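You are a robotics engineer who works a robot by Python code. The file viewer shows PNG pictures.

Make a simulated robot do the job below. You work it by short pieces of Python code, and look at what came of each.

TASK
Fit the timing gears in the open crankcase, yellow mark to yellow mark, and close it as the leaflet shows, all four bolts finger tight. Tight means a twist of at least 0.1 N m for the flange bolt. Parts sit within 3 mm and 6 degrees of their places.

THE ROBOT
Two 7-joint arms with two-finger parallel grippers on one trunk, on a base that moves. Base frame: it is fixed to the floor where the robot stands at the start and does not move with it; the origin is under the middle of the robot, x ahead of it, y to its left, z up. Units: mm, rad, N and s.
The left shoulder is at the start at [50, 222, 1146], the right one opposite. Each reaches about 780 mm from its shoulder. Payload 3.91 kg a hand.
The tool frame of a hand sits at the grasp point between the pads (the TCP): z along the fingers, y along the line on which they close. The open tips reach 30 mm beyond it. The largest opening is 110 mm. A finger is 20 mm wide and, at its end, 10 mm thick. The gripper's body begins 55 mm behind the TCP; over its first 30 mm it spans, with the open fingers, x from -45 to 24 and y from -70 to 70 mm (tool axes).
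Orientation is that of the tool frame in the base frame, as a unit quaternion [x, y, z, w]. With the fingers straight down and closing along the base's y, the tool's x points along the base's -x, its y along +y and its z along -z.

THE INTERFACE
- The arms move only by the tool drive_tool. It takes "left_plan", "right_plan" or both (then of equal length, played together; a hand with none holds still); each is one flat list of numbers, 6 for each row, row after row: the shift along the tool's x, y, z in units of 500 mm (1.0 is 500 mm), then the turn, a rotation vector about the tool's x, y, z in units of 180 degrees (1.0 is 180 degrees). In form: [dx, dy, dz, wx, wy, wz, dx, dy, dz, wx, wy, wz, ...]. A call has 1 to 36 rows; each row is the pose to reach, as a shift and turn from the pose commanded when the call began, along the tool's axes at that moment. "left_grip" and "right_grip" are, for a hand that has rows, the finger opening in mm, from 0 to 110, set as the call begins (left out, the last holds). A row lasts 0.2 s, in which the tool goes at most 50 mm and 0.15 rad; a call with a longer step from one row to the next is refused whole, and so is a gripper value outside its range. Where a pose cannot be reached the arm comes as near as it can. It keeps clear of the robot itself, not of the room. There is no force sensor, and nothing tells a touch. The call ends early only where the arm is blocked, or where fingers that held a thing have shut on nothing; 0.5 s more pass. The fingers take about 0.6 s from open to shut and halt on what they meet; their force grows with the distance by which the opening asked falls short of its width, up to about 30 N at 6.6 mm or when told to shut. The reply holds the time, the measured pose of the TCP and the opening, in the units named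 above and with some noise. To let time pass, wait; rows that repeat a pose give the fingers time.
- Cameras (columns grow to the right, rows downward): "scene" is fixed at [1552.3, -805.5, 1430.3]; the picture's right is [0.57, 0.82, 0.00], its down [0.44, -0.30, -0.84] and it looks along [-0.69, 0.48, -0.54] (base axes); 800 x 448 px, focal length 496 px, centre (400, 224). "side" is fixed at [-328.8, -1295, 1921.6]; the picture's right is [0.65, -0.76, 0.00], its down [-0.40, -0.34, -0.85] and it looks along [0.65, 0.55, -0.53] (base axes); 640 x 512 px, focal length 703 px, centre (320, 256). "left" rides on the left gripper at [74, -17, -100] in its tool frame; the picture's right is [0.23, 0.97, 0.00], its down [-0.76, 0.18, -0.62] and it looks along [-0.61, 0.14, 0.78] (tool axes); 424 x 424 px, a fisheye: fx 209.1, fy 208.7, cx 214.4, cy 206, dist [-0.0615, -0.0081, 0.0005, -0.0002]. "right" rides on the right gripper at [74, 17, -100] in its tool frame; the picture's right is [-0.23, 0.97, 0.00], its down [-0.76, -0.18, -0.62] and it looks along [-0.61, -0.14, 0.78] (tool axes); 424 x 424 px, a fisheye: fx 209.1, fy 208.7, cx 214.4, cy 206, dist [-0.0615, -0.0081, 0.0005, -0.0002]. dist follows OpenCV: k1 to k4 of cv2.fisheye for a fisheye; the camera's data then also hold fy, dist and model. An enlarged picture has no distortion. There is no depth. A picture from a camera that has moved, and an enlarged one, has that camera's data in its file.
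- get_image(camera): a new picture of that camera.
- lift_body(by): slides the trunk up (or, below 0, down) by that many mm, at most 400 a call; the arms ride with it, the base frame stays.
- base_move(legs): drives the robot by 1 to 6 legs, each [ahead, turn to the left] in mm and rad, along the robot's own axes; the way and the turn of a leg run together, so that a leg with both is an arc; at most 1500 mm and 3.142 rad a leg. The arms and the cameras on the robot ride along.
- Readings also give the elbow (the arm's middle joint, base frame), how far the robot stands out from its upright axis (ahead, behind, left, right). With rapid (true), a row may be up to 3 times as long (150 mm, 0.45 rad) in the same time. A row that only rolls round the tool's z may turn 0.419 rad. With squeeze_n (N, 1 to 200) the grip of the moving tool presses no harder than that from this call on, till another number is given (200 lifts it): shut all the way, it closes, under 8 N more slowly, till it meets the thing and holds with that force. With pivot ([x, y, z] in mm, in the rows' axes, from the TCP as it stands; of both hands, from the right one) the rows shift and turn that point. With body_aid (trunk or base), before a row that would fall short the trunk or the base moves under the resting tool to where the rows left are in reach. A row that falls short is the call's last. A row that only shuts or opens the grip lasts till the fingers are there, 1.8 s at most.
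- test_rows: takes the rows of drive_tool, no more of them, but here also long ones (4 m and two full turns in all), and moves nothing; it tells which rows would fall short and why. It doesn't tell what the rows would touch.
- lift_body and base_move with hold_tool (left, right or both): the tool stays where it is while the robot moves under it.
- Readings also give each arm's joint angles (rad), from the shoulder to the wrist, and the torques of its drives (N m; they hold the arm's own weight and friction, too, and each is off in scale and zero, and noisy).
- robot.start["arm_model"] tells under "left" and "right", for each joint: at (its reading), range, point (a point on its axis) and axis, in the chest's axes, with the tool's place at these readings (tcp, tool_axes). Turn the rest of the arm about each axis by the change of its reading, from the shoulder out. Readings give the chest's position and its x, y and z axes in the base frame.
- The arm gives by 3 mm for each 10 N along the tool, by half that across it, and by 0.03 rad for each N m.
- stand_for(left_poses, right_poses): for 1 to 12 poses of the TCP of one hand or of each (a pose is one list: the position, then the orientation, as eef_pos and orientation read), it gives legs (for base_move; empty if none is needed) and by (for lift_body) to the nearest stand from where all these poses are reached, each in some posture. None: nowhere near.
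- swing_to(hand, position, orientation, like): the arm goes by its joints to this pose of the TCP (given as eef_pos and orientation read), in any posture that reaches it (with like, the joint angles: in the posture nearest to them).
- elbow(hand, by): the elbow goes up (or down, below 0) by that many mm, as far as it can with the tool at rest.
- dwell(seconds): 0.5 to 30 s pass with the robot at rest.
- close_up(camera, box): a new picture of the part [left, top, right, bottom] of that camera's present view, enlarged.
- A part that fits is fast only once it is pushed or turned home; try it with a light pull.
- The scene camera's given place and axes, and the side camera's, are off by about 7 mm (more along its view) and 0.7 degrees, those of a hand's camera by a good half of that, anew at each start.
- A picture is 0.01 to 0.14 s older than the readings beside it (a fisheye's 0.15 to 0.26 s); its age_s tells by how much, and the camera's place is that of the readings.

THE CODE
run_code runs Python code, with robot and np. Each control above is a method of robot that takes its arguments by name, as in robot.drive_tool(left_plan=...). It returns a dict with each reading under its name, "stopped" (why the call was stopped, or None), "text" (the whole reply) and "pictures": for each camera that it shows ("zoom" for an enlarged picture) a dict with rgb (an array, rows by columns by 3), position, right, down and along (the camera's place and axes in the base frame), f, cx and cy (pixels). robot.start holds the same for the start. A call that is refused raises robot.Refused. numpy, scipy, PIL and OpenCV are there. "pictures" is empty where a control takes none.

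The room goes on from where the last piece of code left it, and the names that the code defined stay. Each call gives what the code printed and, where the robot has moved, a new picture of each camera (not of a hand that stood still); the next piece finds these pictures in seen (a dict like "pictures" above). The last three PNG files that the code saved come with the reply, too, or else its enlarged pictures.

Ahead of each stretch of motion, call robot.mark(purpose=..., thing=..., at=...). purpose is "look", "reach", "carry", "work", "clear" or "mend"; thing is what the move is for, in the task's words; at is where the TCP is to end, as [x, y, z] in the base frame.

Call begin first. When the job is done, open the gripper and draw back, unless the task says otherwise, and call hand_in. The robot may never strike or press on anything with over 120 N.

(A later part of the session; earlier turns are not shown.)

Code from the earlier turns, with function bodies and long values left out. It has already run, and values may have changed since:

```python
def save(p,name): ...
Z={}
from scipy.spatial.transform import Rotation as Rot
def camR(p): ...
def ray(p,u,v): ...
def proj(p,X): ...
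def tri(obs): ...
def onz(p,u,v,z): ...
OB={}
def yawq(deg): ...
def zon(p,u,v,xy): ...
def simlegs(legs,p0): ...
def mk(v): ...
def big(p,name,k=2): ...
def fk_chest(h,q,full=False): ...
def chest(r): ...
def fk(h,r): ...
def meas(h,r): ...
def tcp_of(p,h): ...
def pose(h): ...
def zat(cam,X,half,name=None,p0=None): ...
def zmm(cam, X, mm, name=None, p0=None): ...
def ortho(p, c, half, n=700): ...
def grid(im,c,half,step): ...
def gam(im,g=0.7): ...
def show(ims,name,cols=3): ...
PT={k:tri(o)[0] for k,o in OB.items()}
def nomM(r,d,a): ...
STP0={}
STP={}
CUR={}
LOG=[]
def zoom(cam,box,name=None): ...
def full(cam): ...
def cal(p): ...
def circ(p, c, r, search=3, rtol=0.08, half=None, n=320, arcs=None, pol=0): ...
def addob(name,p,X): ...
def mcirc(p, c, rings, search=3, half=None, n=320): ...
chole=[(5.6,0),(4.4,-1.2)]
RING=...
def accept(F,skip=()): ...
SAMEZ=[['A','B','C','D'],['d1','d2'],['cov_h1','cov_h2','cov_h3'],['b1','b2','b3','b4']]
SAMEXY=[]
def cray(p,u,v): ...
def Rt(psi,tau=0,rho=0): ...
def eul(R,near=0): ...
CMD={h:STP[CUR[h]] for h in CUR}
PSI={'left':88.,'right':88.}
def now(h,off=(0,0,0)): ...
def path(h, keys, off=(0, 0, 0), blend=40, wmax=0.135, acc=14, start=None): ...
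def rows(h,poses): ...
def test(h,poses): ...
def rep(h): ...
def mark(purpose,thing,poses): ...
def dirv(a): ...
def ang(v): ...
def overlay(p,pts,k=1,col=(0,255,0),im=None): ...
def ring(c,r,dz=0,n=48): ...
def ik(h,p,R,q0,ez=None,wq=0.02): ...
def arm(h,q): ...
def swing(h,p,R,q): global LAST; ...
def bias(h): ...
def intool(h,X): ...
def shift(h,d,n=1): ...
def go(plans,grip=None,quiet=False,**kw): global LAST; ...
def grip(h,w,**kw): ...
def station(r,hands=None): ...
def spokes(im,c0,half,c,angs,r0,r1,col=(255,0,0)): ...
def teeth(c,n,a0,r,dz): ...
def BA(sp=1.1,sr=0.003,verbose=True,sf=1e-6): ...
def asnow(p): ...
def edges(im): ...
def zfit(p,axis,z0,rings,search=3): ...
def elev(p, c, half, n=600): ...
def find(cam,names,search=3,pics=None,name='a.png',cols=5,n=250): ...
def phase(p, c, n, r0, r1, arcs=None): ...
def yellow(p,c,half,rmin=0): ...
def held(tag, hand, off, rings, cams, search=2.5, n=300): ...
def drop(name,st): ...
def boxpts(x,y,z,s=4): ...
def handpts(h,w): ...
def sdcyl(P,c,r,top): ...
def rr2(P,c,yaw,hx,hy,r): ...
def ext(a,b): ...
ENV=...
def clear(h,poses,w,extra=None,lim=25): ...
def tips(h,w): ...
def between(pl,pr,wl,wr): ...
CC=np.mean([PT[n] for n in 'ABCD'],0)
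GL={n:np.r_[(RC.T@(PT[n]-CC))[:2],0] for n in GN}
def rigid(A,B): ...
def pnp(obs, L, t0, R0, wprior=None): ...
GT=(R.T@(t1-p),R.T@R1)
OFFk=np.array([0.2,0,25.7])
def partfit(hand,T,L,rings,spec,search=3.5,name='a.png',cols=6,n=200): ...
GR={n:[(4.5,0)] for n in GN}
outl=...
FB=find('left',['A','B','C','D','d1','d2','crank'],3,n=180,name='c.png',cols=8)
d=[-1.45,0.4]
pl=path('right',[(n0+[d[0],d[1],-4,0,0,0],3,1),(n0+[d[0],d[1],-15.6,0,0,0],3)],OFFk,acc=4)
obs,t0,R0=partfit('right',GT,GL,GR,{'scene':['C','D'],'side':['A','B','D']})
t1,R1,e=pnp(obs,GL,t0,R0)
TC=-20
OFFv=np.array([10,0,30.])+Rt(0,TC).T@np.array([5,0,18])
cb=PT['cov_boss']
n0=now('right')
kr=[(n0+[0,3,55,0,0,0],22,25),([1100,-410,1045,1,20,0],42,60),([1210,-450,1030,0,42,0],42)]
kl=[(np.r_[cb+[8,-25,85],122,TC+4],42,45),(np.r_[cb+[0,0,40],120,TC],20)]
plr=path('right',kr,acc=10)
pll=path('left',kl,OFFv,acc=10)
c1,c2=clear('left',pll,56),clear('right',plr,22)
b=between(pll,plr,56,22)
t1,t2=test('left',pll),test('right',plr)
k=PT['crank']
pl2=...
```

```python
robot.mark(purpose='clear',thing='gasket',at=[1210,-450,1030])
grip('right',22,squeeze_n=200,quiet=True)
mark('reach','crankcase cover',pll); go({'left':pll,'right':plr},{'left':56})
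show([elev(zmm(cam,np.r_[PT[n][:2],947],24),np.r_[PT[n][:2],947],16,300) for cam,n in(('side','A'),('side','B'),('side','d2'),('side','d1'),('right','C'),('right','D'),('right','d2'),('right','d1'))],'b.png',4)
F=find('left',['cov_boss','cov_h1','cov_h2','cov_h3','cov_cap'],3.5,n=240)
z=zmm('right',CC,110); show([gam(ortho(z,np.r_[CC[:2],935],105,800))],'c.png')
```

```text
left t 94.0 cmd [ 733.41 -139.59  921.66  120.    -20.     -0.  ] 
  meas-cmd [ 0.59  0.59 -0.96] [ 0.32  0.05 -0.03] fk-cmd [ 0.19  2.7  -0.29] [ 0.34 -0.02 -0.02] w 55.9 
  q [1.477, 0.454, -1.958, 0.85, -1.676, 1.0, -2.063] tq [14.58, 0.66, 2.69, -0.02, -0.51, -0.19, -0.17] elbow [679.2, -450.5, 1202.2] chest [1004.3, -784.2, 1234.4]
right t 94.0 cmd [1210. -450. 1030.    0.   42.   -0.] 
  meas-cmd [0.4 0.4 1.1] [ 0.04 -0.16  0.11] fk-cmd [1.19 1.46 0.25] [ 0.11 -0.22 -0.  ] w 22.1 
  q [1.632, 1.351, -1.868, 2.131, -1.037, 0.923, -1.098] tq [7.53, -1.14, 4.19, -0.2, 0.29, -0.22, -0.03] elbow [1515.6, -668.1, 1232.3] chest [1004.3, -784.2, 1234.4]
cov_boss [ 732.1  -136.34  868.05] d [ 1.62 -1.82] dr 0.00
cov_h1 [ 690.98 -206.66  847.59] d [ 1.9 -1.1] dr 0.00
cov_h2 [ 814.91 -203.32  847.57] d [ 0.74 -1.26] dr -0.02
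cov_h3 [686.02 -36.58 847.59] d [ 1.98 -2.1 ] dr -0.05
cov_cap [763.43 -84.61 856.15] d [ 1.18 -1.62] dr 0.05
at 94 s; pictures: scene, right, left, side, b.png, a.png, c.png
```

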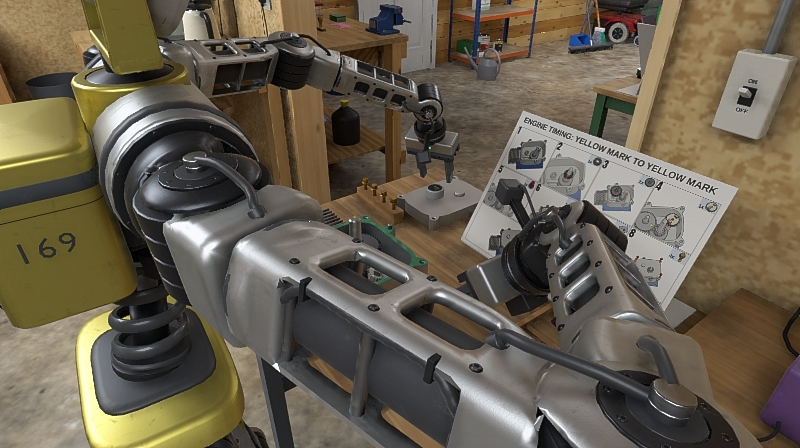

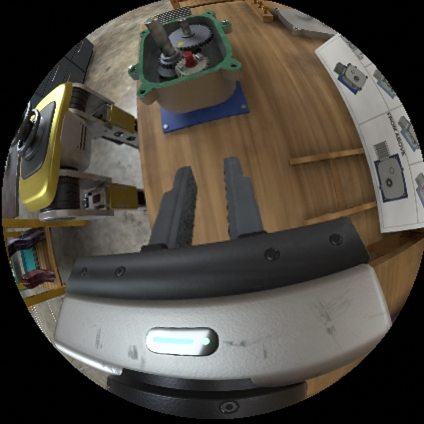

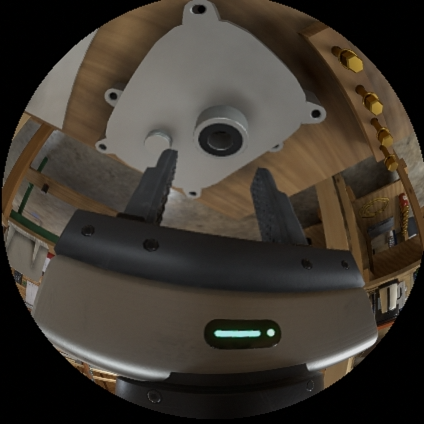

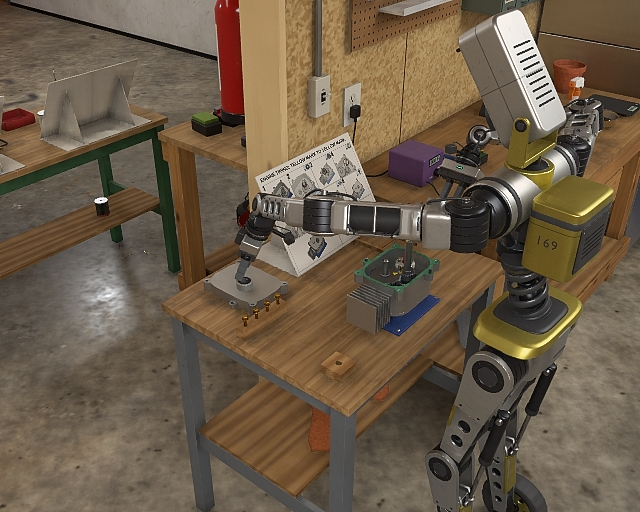

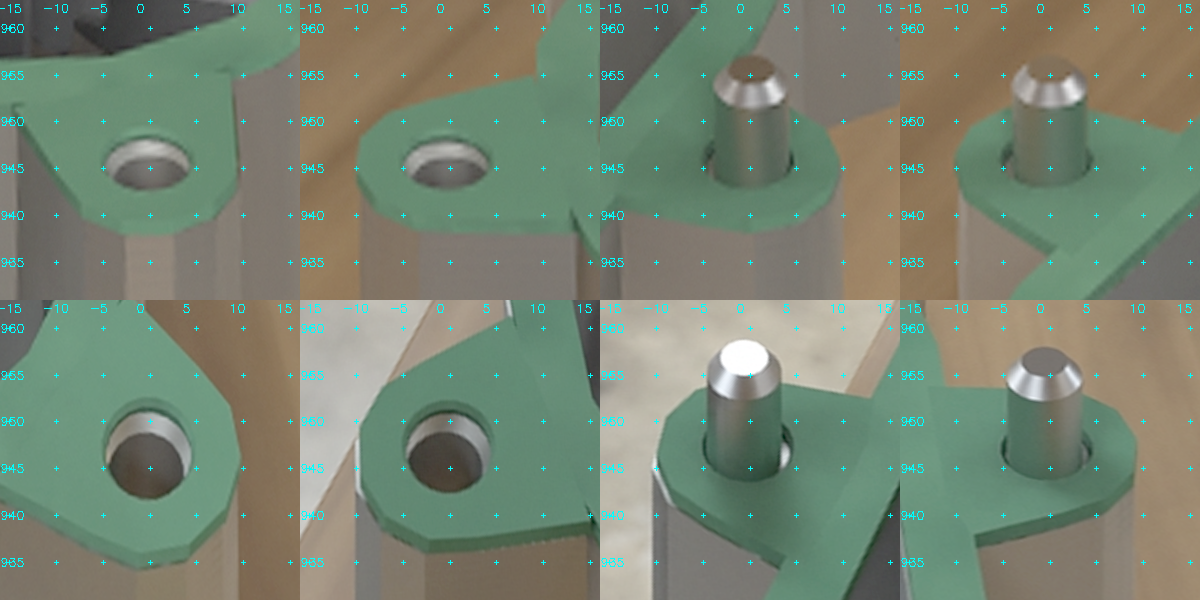

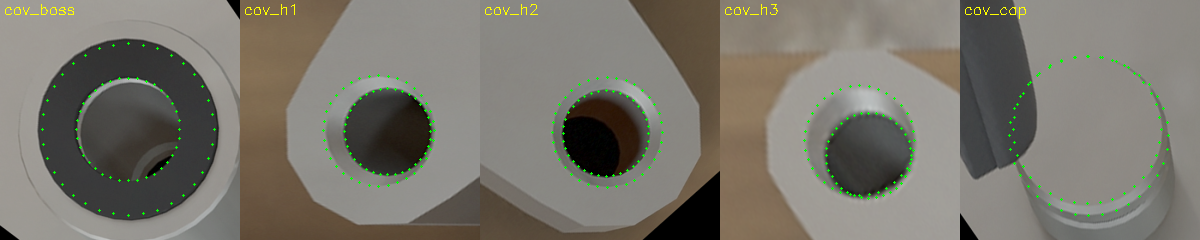

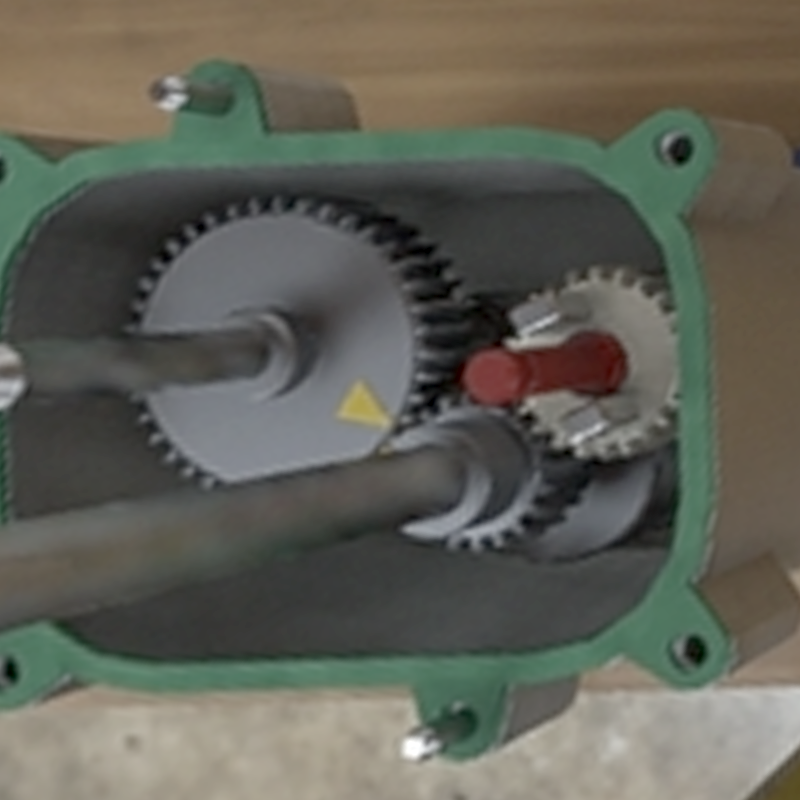

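```python
RING['cov_boss']=[(17.3,0),(9.9,0)]
PT['cov_h4']=PT['cov_h3']+PT['cov_h2']-PT['cov_h1']
CM={'D':'cov_h1','C':'cov_h2','A':'cov_h3','B':'cov_h4'}
tc,Rc,e=rigid([GL[n] for n in CM],[PT[CM[n]] for n in CM])
for n in('d1','d2'): PT['cov_'+n]=tc+Rc@GL[n]-[0,0,16]; RING['cov_'+n]=[(5.3,0),(4.3,-1)]
F=find('left',['cov_boss','cov_h1','cov_h2','cov_h3','cov_h4','cov_cap','cov_d1'],3.5,n=180,cols=7); accept(F)
G=find('side',['cov_boss','cov_h4','cov_d2'],2,pics={k_:Z['si_cov'] for k_ in('cov_boss','cov_h4','cov_d2')},name='b.png'); accept(G)
PT['camT']=np.r_[PT['seat'][:2],976.8]; RING['camT']=RING['cam_top']; PT['redT']=np.r_[PT['pin'][:2],957]; RING['redT']=RING['red_top']
G=find('right',['d1','d2','crank','camT','redT','cov_h2'],2.5,name='c.png',cols=6,n=200); accept(G,skip=['cov_h2'])
G=find('side',['camT'],2.5,name='b.png'); accept(G)
BA(verbose=False); print(PT['camT'],PT['seat'],zon(cal(OB['redT'][0][0]),*OB['redT'][0][1:],PT['pin']))
tc,Rc,e=rigid([GL[n] for n in CM],[PT[CM[n]] for n in CM]); print(tc,Rot.from_matrix(Rc).as_euler('ZXY',degrees=True),np.abs(e).max())
CC=np.mean([PT[n] for n in 'ABCD'],0); CY=ang(PT['D']+PT['C']-PT['A']-PT['B']); RC=Rot.from_euler('z',CY,degrees=True).as_matrix()
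print('boss',Rc.T@(PT['cov_boss']-tc),'crank',RC.T@(PT['crank']-CC),'cap',Rc.T@(PT['cov_cap']-tc),RC.T@(PT['seat']-CC),'d1',Rc.T@(PT['cov_d1']-tc),bias('left'),eul(STP[CUR['left']][1],120))
cb=PT['cov_boss']; pl2=path('left',[(np.r_[cb,120,TC],42),(np.r_[cb+[0,-10,90],120,TC],42),([810,-330,1095,150,TC],42),(np.r_[k[:2],1095,210,TC],42),(np.r_[k[:2],993,210,TC],42)],OFFv,blend=3,acc=40); print(test('left',pl2),between(pl2,[CMD['right']],42,22).min())
```

```text
cov_boss [ 732.1  -136.38  868.05] d [ 1.62 -1.86] dr 0.05
cov_h1 [ 690.98 -206.66  847.59] d [ 1.9 -1.1] dr 0.00
cov_h2 [ 814.91 -203.32  847.57] d [ 0.74 -1.26] dr -0.02
cov_h3 [685.98 -36.58 847.59] d [ 1.94 -2.1 ] dr -0.05
cov_h4 [810.32 -33.28 847.57] d [ 1.18 -2.3 ] dr 0.00
cov_cap [763.43 -84.61 856.15] d [ 1.18 -1.62] dr 0.05
cov_d1 [827.92 -88.62 831.57] d [ 1.22 -0.58] dr 0.13
cov_boss [ 730.48 -134.12  868.05] d [0.  0.4] dr 0.15
cov_h4 [809.58 -30.5  847.57] d [0.44 0.48] dr -0.13
cov_d2 [ 673.61 -146.3   831.6 ] d [2.08 2.2 ] dr -0.10
d1 [ 921.19 -391.58  955.42] d [-1.7  -0.42] dr 0.00
d2 [ 981.98 -547.61  955.42] d [-1.42 -1.34] dr 0.07
crank [ 966.68 -488.53 1024.57] d [-2.54 -1.02] dr 0.15
camT [ 915.07 -456.32  976.8 ] d [-2.7  -0.58] dr -0.03
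redT [1001.03 -459.3   957.  ] d [-2.06 -0.5 ] dr 0.15
cov_h2 [ 812.75 -202.64  847.57] d [-1.42 -0.58] dr -0.27
camT [ 918.63 -455.04  976.8 ] d [0.86 0.7 ] dr -0.02
cost 63.3 n 272 f% [-0.  0. -0. -0.] AD 171.04 AB 125.05 worst [(('tool', 'scene', ('left', -1)), 1.45), (('tool', 'side', ('right', 4)), 1.2), (('g_A', 'side', None), 0.91), (('tool', 'scene', ('right', -1)), 0.79), (('tool', 'scene', ('left', -1)), 0.79)]
[ 918.02 -455.53  977.21] [ 917.8  -455.79  883.2 ] [1003.06 -458.53  957.58]
[ 749.24 -118.33  847.47] [-88.38  -0.     0.  ] 0.10625949163490844
boss [ 15.74 -19.14  20.42] crank [ 15.5  -19.24  80.  ] cap [-34.99  14.05   8.74] [-34.97  14.   -61.33] d1 [-28.09  78.28 -15.91] [-0.26  1.6   0.01] [120.02 -20.26   0.07]
every row is in reach 109.0
at 94 s; pictures: scene, side, a.png, c.png, b.png
```

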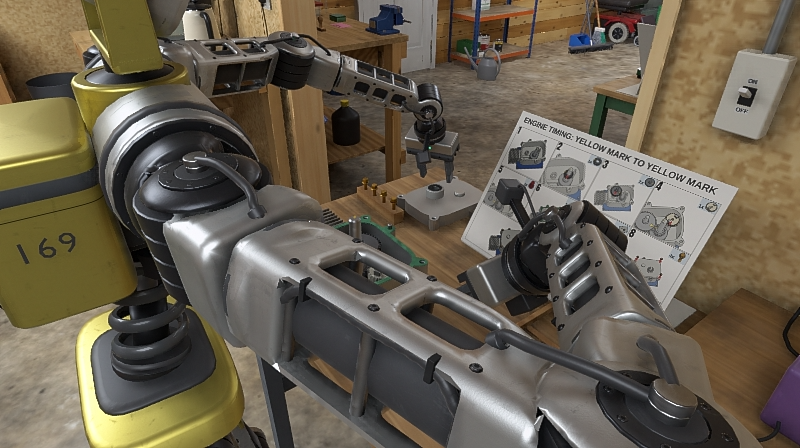

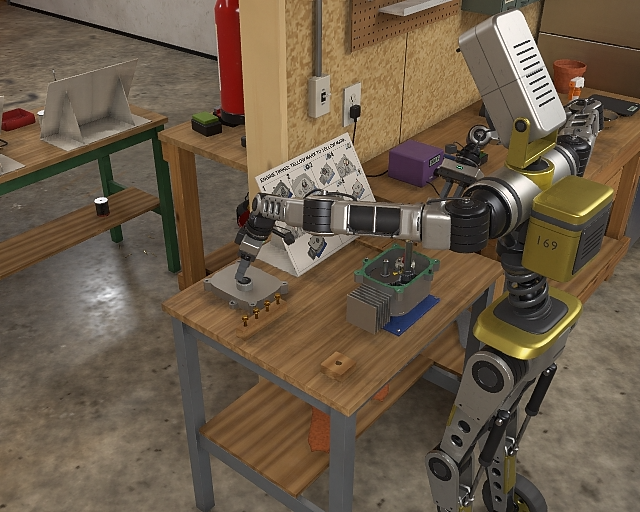

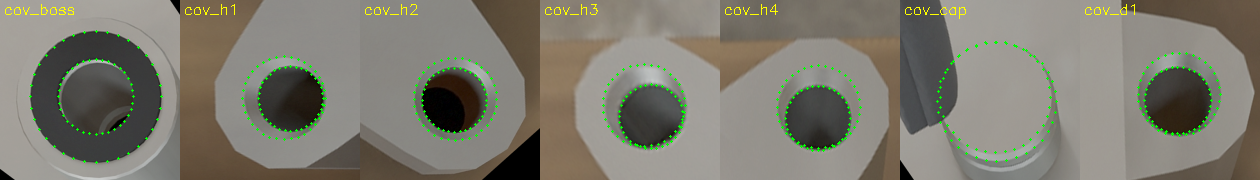

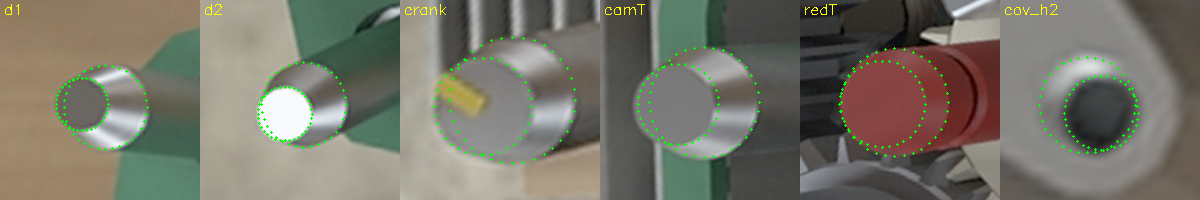

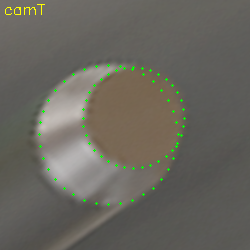

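```python
drop('cov_d2',None)
VL={n:GL[n].copy() for n in 'ABCD'}; VL['d1']=GL['d1']-[0,0,16]; VL['d2']=GL['d2']-[0,0,16]; VL['boss']=np.array([15.6,-19.2,20.4]); VL['cap']=np.array([-35,14,8.7])
VR={n:chole for n in 'ABCD'}; VR['d1']=VR['d2']=[(5.45,0),(4.4,-1)]; VR['boss']=RING['cov_boss']; VR['cap']=RING['cov_cap']
b=bias('left'); pl=path('left',[(np.r_[cb-b-[0,.6,0],120,TC],14)],OFFv,acc=8); mark('reach','crankcase cover',pl); go({'left':pl})
F=find('left',['cov_boss','cov_h1','cov_h2','cov_h4','cov_d1'],4.5,n=200,cols=7); accept(F); BA(verbose=False)
x=intool('left',PT['cov_boss']); print(x,OFFv,tips('left',56)[:,2].min())
zs=zmm('scene',cb,40,'b.png')
if abs(x[1])<1.3 and np.abs(x-OFFv).max()<2.5:
    grip('left',0); zs=zmm('scene',cb,40,'b.png')
```

```text
left t 95.2 cmd [ 733.75 -141.88  881.5   120.    -20.     -0.  ] 
  meas-cmd [1.25 1.28 0.2 ] [ 0.32  0.05 -0.03] fk-cmd [ 0.5   2.12 -0.66] [ 0.2   0.01 -0.05] w 55.9 
  q [1.389, 0.408, -1.957, 0.756, -1.681, 0.935, -2.082] tq [14.05, 1.0, 2.25, 0.01, -0.51, -0.21, -0.15] elbow [694.0, -449.9, 1176.1] chest [1004.4, -784.3, 1234.4]
cov_boss [ 733.58 -137.07  867.89] d [ 3.02 -2.46] dr -0.10
cov_h1 [ 692.49 -206.49  847.48] d [ 3.3  -0.86] dr -0.02
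cov_h2 [ 815.45 -203.2   847.46] d [ 1.26 -1.06] dr -0.08
cov_h4 [811.03 -34.73 847.49] d [ 1.66 -3.66] dr 0.00
cov_d1 [828.56 -88.98 831.57] d [ 1.86 -0.94] dr 0.08
cost 65.5 n 278 f% [-0.  0. -0. -0.] AD 171.03 AB 125.04 worst [(('tool', 'scene', ('left', -1)), 1.54), (('tool', 'side', ('right', 4)), 1.25), (('g_A', 'side', None), 0.91), (('tool', 'scene', ('right', -1)), 0.89), (('tool', 'scene', ('left', -1)), 0.84)]
[-0.28 -0.13 16.73] [-0.85  0.   14.8 ] 851.6187983161734
left t 96.2 cmd [ 733.75 -141.88  881.5   120.    -20.     -0.  ] 
  meas-cmd [0.95 1.18 0.1 ] [ 0.32  0.05 -0.03] fk-cmd [ 0.31  2.23 -0.58] [0.24 0.02 0.03] w 42.4 
  q [1.389, 0.408, -1.957, 0.756, -1.682, 0.935, -2.08] tq [14.3, 0.6, 2.5, -0.22, -0.42, -0.14, -0.22] elbow [692.4, -450.7, 1176.8] chest [1004.3, -784.3, 1234.4]
at 96 s; pictures: scene, left, side, a.png, b.png
```

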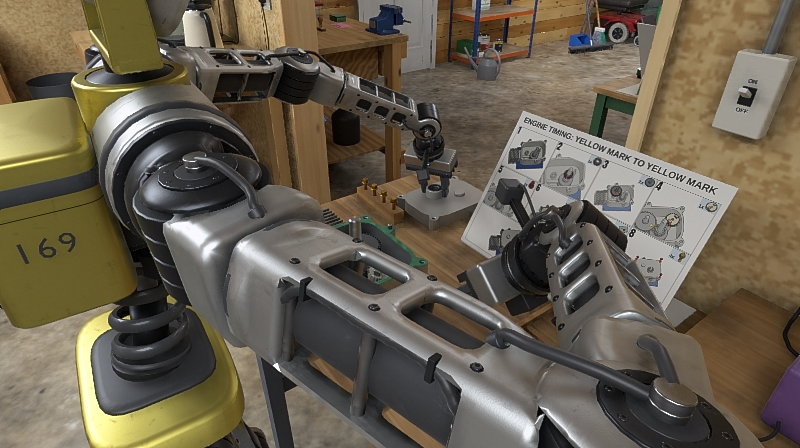

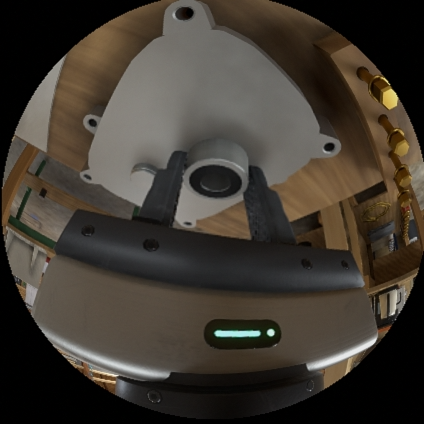

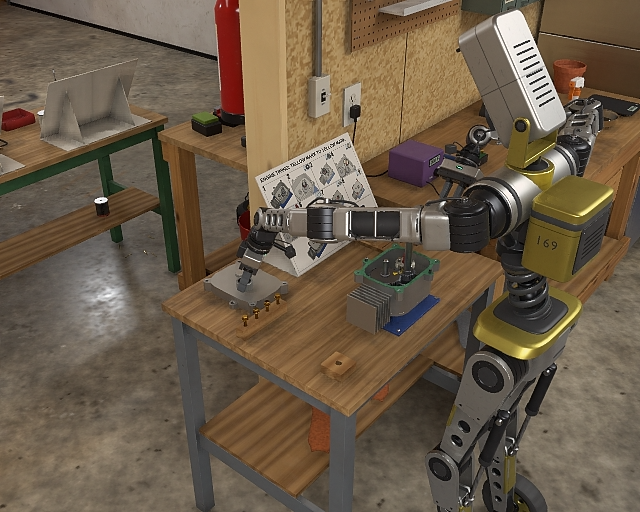

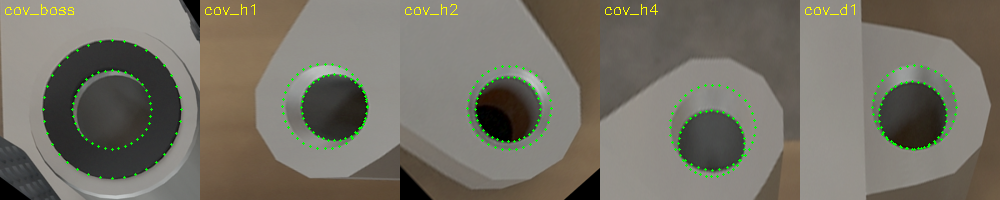

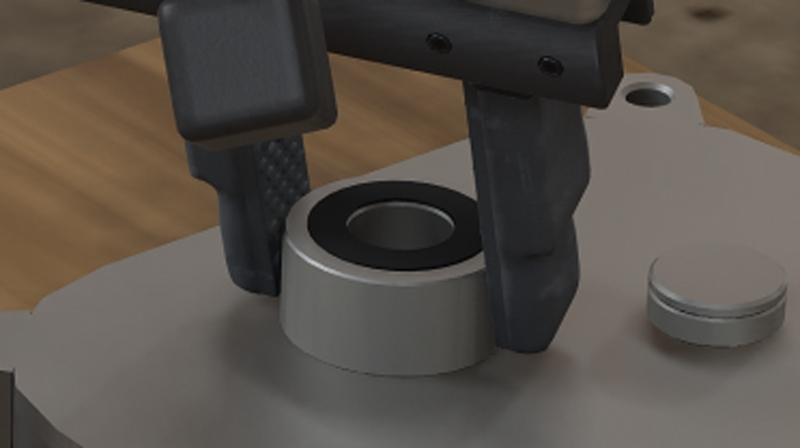

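```python
tc,Rc,e=rigid([GL[n] for n in CM],[PT[CM[n]] for n in CM])
prev=('left',CUR['left'][1]-1); p,R=STP[prev]; VT=(R.T@(tc-p),R.T@Rc); OFFv=VT[0]+VT[1]@VL['boss']
obs,t0,R0=partfit('left',VT,VL,VR,{'left':['B','C','D','d1','boss']},2)
t1,R1,e=pnp(obs,VL,t0,R0); p,R=STP[CUR['left']]; VT=(R.T@(t1-p),R.T@R1); VT0=VT; print(VT[0]+VT[1]@VL['boss'],Rot.from_matrix(R1).as_euler('ZXY',degrees=True),e)
n0=now('left',OFFv)
pl=path('left',[(n0+[0,0,75,0,0,0],15)],OFFv,acc=5); mark('carry','crankcase cover',pl); go({'left':pl})
obs,t0,R0=partfit('left',VT,VL,VR,{'left':['B','C','D','d1','boss']},4)
t1,R1,e=pnp(obs,VL,t0,R0); p,R=STP[CUR['left']]; VT=(R.T@(t1-p),R.T@R1); print(VT[0]+VT[1]@VL['boss'],Rot.from_matrix(R1).as_euler('ZXY',degrees=True),e)
```

```text
[-1.44 -0.22 15.66] [-88.33  -0.75   0.19] [0.44 0.28 0.5  0.91 0.23]
left t 98.3 cmd [ 733.75 -141.88  956.5   120.    -20.     -0.  ] 
  meas-cmd [ 0.95  2.28 -2.  ] [-0.1   0.    0.06] fk-cmd [ 0.4   1.6  -1.51] [ 0.04 -0.01  0.03] w 42.7 
  q [1.564, 0.485, -1.99, 0.932, -1.644, 1.049, -2.042] tq [17.71, 0.61, 4.87, -1.3, -0.93, -0.53, -0.12] elbow [670.0, -454.1, 1224.0] chest [1003.1, -785.0, 1235.1]
[-2.    0.27 15.22] [-88.5    1.03  -0.89] [0.11 0.22 0.1  0.74 0.33]
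at 98 s; pictures: scene, left, side, a.png
```

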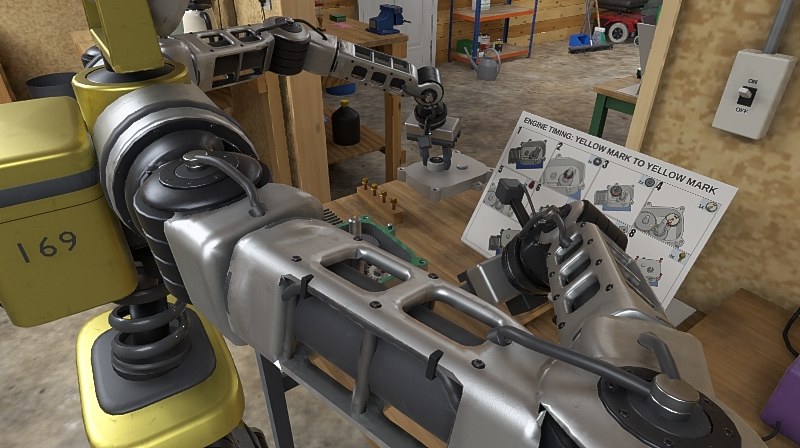

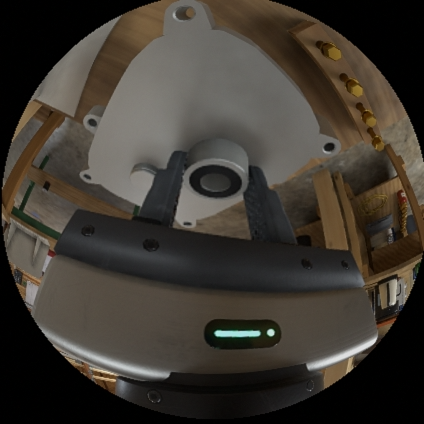

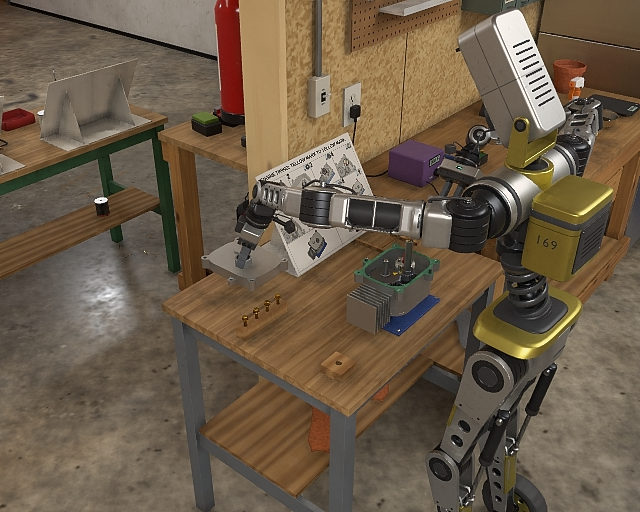

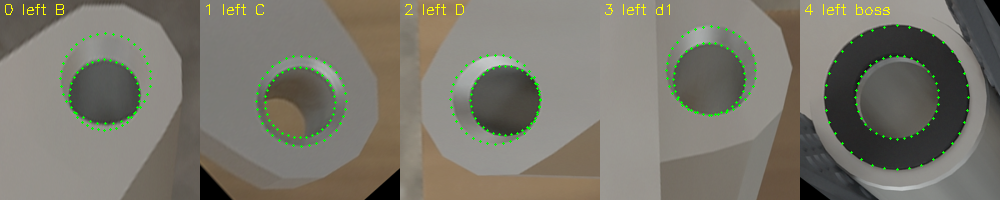

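```python
obs2,t0,R0=partfit('left',VT,VL,VR,{'scene':['A','C','D','boss','cap'],'side':['A','B','C','D','d2']},4,cols=5)
t2,R2,e=pnp(obs2,VL,t0,R0); print(t2,t1,Rot.from_matrix(R2).as_euler('ZXY',degrees=True),e)
```

```text
[ 750.7  -118.08  920.76] [ 750.08 -117.84  920.58] [-88.45  -0.16  -0.34] [0.09 0.15 0.14 0.14 0.87 0.1  0.38 0.1  0.16 1.48]
at 98 s; pictures: a.png
```

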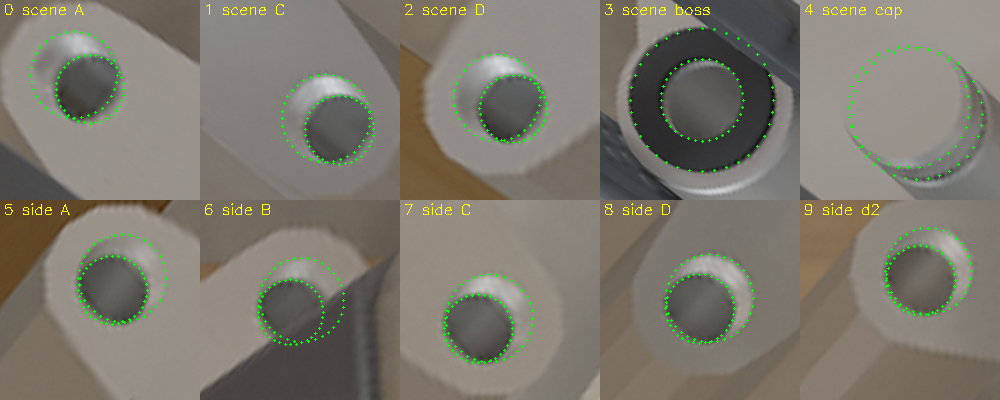

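```python
VL['d1'][2]=VL['d2'][2]=-14; OB.pop('cov_d1')
t2,R2,e=pnp(obs2,VL,t0,R0); t1,R1,e1=pnp(obs,VL,t2,R2); print(Rot.from_matrix(R2).as_euler('ZXY',degrees=True),e,Rot.from_matrix(R1).as_euler('ZXY',degrees=True),e1)
p,R=STP[CUR['left']]; VT=(R.T@(t2-p),R.T@R2); OFFv=VT[0]+VT[1]@VL['boss']
et=eul(RC@R2.T@CMD['left'][1],210); print(et,OFFv); k=PT['crank']
gp=VT[0]+np.vstack([outl-[0,0,28],outl])@VT[1].T; ENV.pop('cover',None)
pl=path('left',[([790,-330,1075,140,TC,0],36,80),(np.r_[k[0]-2,k[1]+2,1098,et],34,22),(np.r_[k[0],k[1]-1,1061,et],12)],OFFv,acc=7,wmax=0.11)
t=test('left',pl); cl=clear('left',pl,42,gp); b=between(pl,[CMD['right']],42,22); print(len(pl),t,cl,b.min())
assert 'every' in t and min(v[0] for v in cl.values())>10 and b.min()>20
mark('carry','crankcase cover',pl); go({'left':pl})
FB=find('right',['d1','d2','crank','camT','redT'],4,name='c.png',cols=6,n=200)
obs,t0,R0=partfit('left',VT,VL,VR,{'left':['B','C','D','d1','boss'],'right':['A','B','C','D','d1','d2'],'side':['A','B','D','d2']},4,cols=5)
```

```text
[-88.44  -0.09  -0.32] [0.12 0.12 0.13 0.09 0.87 0.17 0.33 0.13 0.04 0.05] [-88.44  -0.17  -0.19] [0.04 0.05 0.05 0.03 0.08]
[210.12 -20.24   0.23] [-1.28 -0.36 14.58]
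24 every row is in reach {'crank': (17.6, 15)} 109.0
left t 103.5 cmd [ 974.86 -485.77 1074.23  210.12  -20.24    0.23] 
  meas-cmd [ 0.74  1.97 -2.13] [ 0.05 -0.02 -0.26] fk-cmd [ 1.37  1.45 -2.56] [ 0.04 -0.09 -0.17] w 42.4 
  q [1.965, 0.175, -1.888, 1.908, -1.073, 1.524, 0.564] tq [10.86, 1.23, 5.64, -1.05, 0.17, 0.87, -0.22] elbow [762.1, -452.7, 1342.9] chest [1004.2, -783.9, 1233.5]
d1 [ 926.71 -388.46  955.24] d [3.76 2.76] dr 0.22
d2 [ 980.67 -548.26  955.24] d [-2.76 -1.92] dr 0.10
crank [ 970.29 -488.75 1024.42] d [ 1.04 -1.2 ] dr 0.02
camT [ 914.64 -451.58  977.1 ] d [-3.4   3.96] dr -0.02
redT [1000.17 -459.36  957.  ] d [-2.92 -0.56] dr 0.15
at 104 s; pictures: scene, left, side, c.png, a.png
```

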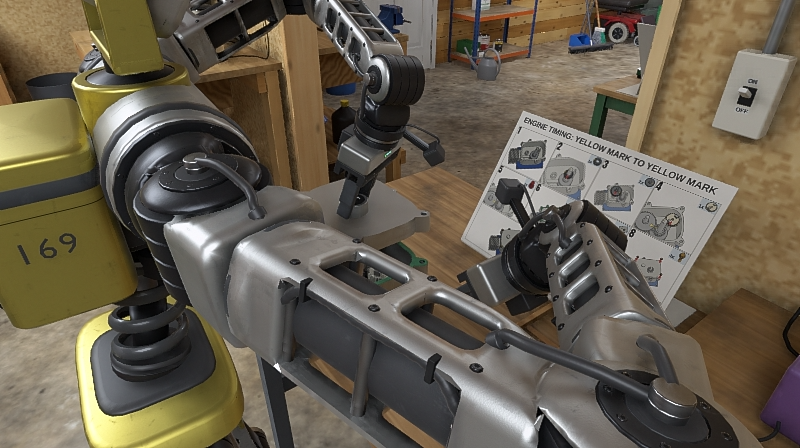

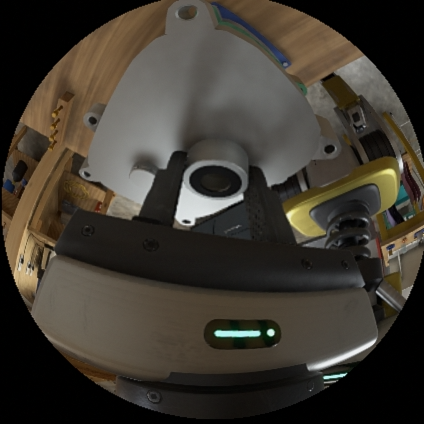

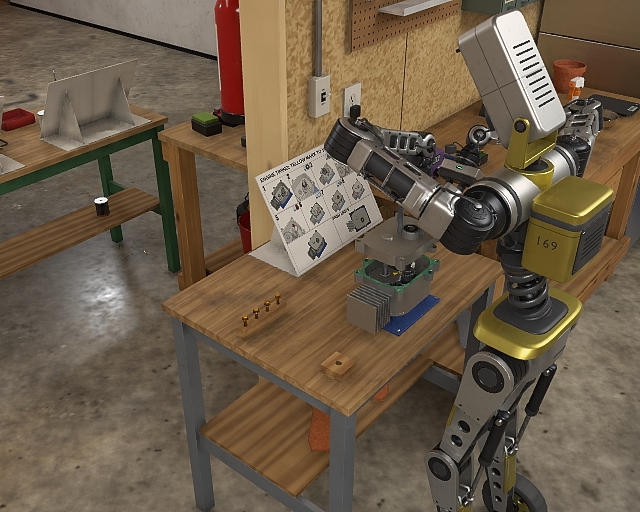

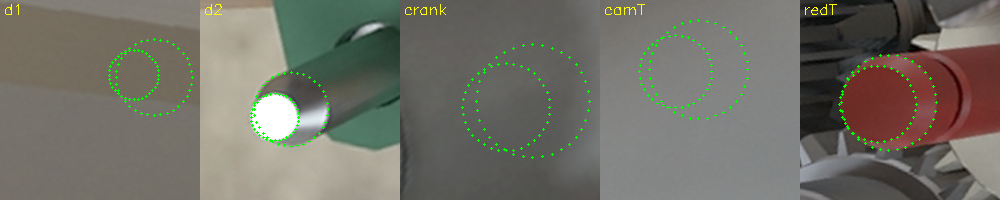

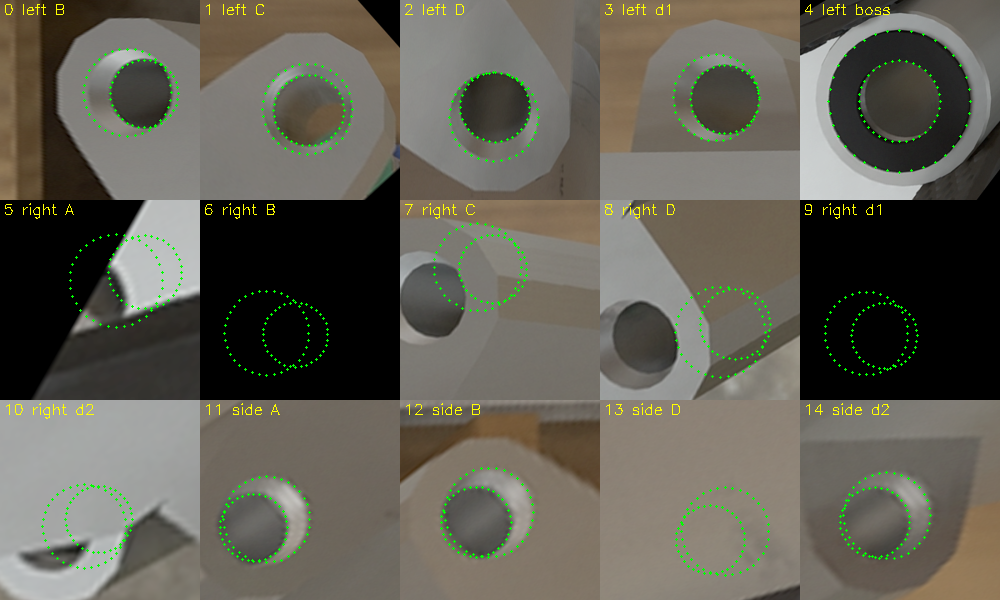

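```python
accept(FB,skip=['d1','crank','camT']); SAMEXY.append(['redT','pin'])
for n in 'ABCD': PT['k'+n]=PT[n]+[0,0,.7]; RING['k'+n]=[(4.5,0)]
obs2,t0,R0=partfit('left',VT,VL,VR,{'scene':['C','D','boss'],'side':['A','B','d2','boss']},5,cols=7,n=180,name='b.png')
t2,R2,e=pnp(obs2,VL,t0,R0); print('hand',t0,'fixed cams',t2,Rot.from_matrix(R2).as_euler('ZXY',degrees=True),e,'target',CC,CY)
t1,R1,e=pnp(obs[:5],VL,t0,R0); print('left cam',t1,Rot.from_matrix(R1).as_euler('ZXY',degrees=True),e)
print(LOG[-1]['right_eef_pos'],LOG[-1]['right_orientation'],LOG[-5]['right_eef_pos'],LOG[-5]['right_orientation'])
z=zmm('right',[1030,-470,990],90); big(gam(z['rgb']),'a.png')
zs=zmm('side',[953,-470,1000],110,'c.png')
```

```text
hand [ 953.9 -467.7 1038.5] fixed cams [ 954.1  -468.3  1037.61] [ 1.18  0.78 -0.75] [0.25 6.36 0.71 0.61 0.06 0.35 0.25] target [ 953.17 -468.76  944.52] 1.680067865157445
left cam [ 954.16 -467.84 1038.16] [ 0.54  0.35 -0.83] [0.03 0.03 0.04 0.04 0.05]
[1210.6, -448.9, 1031.6] [-0.001, 0.934, -0.001, -0.357] [1210.4, -449.6, 1031.1] [-0.001, 0.934, 0.0, -0.357]
at 104 s; pictures: b.png, a.png, c.png
```

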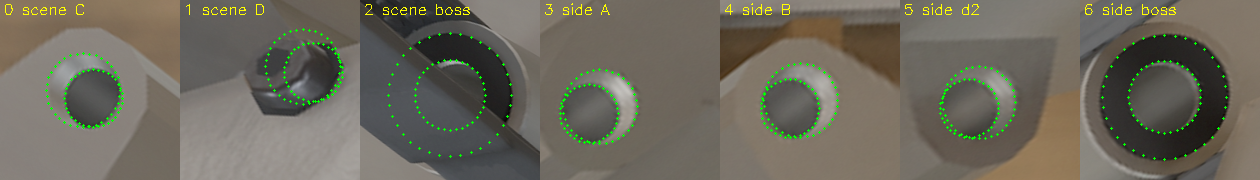

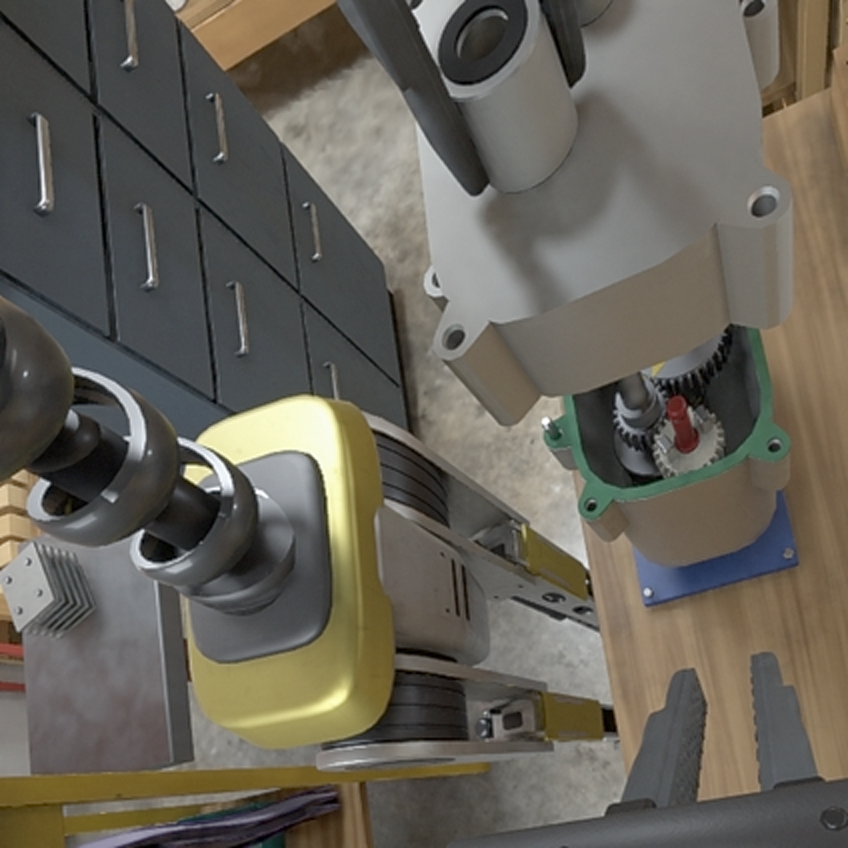

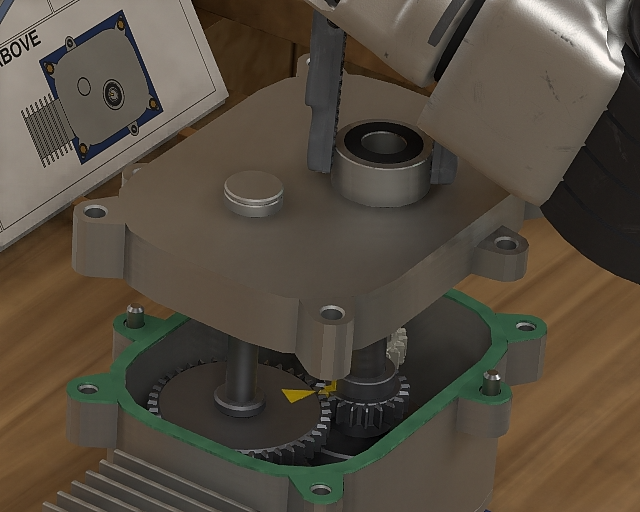

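```python
for n in 'ABCD': RING['k'+n]=[(4.6,0.7,[(0,360)])]
G=find('right',['kC','kD'],4,name='c.png'); H=find('side',['kD','kA','kB'],2,name='b.png'); accept(G); accept(H); SAMEZ.append(['kA','kB','kC','kD'])
BA(verbose=False); print([PT['k'+n]-PT[n] for n in 'ABCD'],STP[CUR['right']][0]-STP0[CUR['right']][0])
good=[obs2[i] for i in(0,2,3,4,5,6)]
t2,R2,e=pnp(good,VL,t0,R0); print('fixed',t2,Rot.from_matrix(R2).as_euler('ZXY',degrees=True),e)
p,R=STP[CUR['left']]; VT=(R.T@(t2-p),R.T@R2)
obs3,t0,R0=partfit('left',VT,VL,VR,{'right':['C','D','boss']},5)
t3,R3,e=pnp(good+obs3,VL,t0,R0); print('all',t3,Rot.from_matrix(R3).as_euler('ZXY',degrees=True),e)
```

```text
kC [1035.45 -403.67  945.14] d [-1.4   0.12] dr -0.27
kD [1039.22 -529.49  945.14] d [-1.28 -0.72] dr -0.25
kD [1039.66 -528.81  945.14] d [-0.84 -0.04] dr -0.22
kA [ 869.02 -533.97  945.09] d [-0.52 -0.2 ] dr -0.22
kB [ 865.14 -408.82  945.1 ] d [-0.76 -0.04] dr -0.13
cost 68.3 n 284 f% [-0.  0. -0. -0.] AD 171.04 AB 125.05 worst [(('tool', 'scene', ('left', -1)), 1.51), (('tool', 'side', ('right', 4)), 1.3), (('g_A', 'side', None), 0.92), (('tool', 'scene', ('right', -1)), 0.87), (('tool', 'scene', ('left', -1)), 0.84)]
[array([0.13, 0.2 , 0.18]), array([-0.11,  0.43,  0.17]), array([-0.09,  0.17,  0.13]), array([-0.  ,  0.36,  0.13])] [-0.31 -0.01 -1.69]
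fixed [ 954.2  -468.56 1037.81] [ 0.7   0.62 -1.08] [0.18 0.28 0.04 0.05 0.09 0.19]
all [ 953.86 -468.54 1038.29] [ 0.82  0.69 -1.33] [1.13 0.37 0.08 0.15 0.49 0.55 1.74 1.44 1.17]
at 104 s; pictures: c.png, b.png, a.png
```

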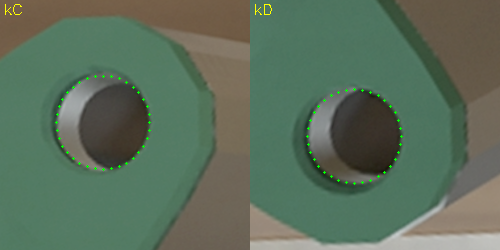

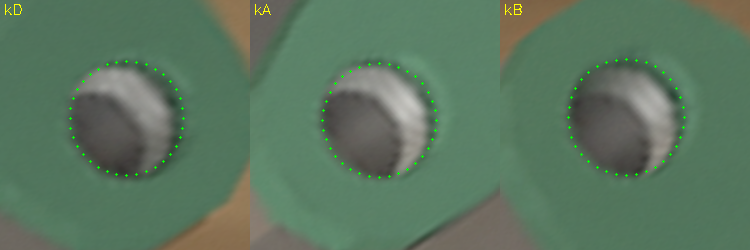

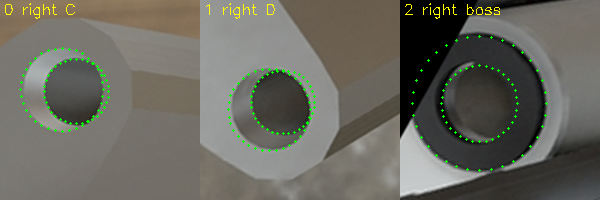

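```python
Rm=Rot.from_euler('ZXY',[0.65,0.52,-1.0],degrees=True).as_matrix(); tm=np.array([954.15,-468.4,1037.9])
def retarget(h,tm,Rm,tt,Rtt):
    # commanded TCP pose that brings a held part from (tm,Rm) to (tt,Rtt)
    p,R=CMD[h]; D=Rtt@Rm.T; return np.r_[tt+D@(p-tm),eul(D@R,PSI[h])]
CC=np.mean([PT[n] for n in 'ABCD'],0)
k1=retarget('left',tm,Rm,np.r_[CC[:2],1034],RC); k2=retarget('left',tm,Rm,np.r_[CC[:2],994],RC); print(now('left'),k1)
pl=path('left',[(k1,4,1),(k2+[0,0,18,0,0,0],5,1),(k2,7)],acc=5); mark('carry','crankcase cover',pl); go({'left':pl})
p,R=STP[CUR['left']]; VT=(R.T@(np.r_[CC[:2],994]-p),R.T@RC)
obs,t0,R0=partfit('left',VT,VL,VR,{'left':['B','C','D','d1','boss'],'side':['A','B','D','d2','boss'],'scene':['C','B'],'right':['C','D']},4,cols=5)
t1,R1,e=pnp(obs[:5],VL,t0,R0); print('left cam',t1,Rot.from_matrix(R1).as_euler('ZXY',degrees=True),e)
t2,R2,e=pnp(obs[5:11],VL,t0,R0); print('fixed',t2,Rot.from_matrix(R2).as_euler('ZXY',degrees=True),e,CC)
zs=zmm('side',[953,-470,980],110,'c.png')
```

```text
[ 974.86 -485.77 1074.23  210.12  -20.24    0.23] [ 974.85 -485.42 1070.13  211.15  -21.37    0.27]
left t 105.8 cmd [ 974.85 -485.42 1030.13  211.15  -21.37    0.27] 
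  meas-cmd [ 0.85  0.02 -1.93] [ 0.2  -0.1  -0.07] fk-cmd [ 1.    1.26 -2.23] [ 0.14 -0.16  0.01] w 42.4 
  q [1.883, 0.141, -1.963, 1.89, -1.148, 1.461, 0.593] tq [10.89, 2.21, 5.63, 0.43, 0.26, 0.81, -0.22] elbow [766.2, -440.5, 1317.0] chest [1004.1, -784.0, 1233.5]
left cam [ 953.42 -470.14  994.59] [ 1.75 -0.    0.05] [0.04 0.04 0.05 0.05 0.05]
fixed [ 953.23 -469.42  994.57] [ 2.    0.25 -0.08] [0.2  0.08 0.11 0.09 0.26 0.19] [ 953.22 -468.78  944.45]
at 106 s; pictures: scene, left, side, a.png, c.png
```

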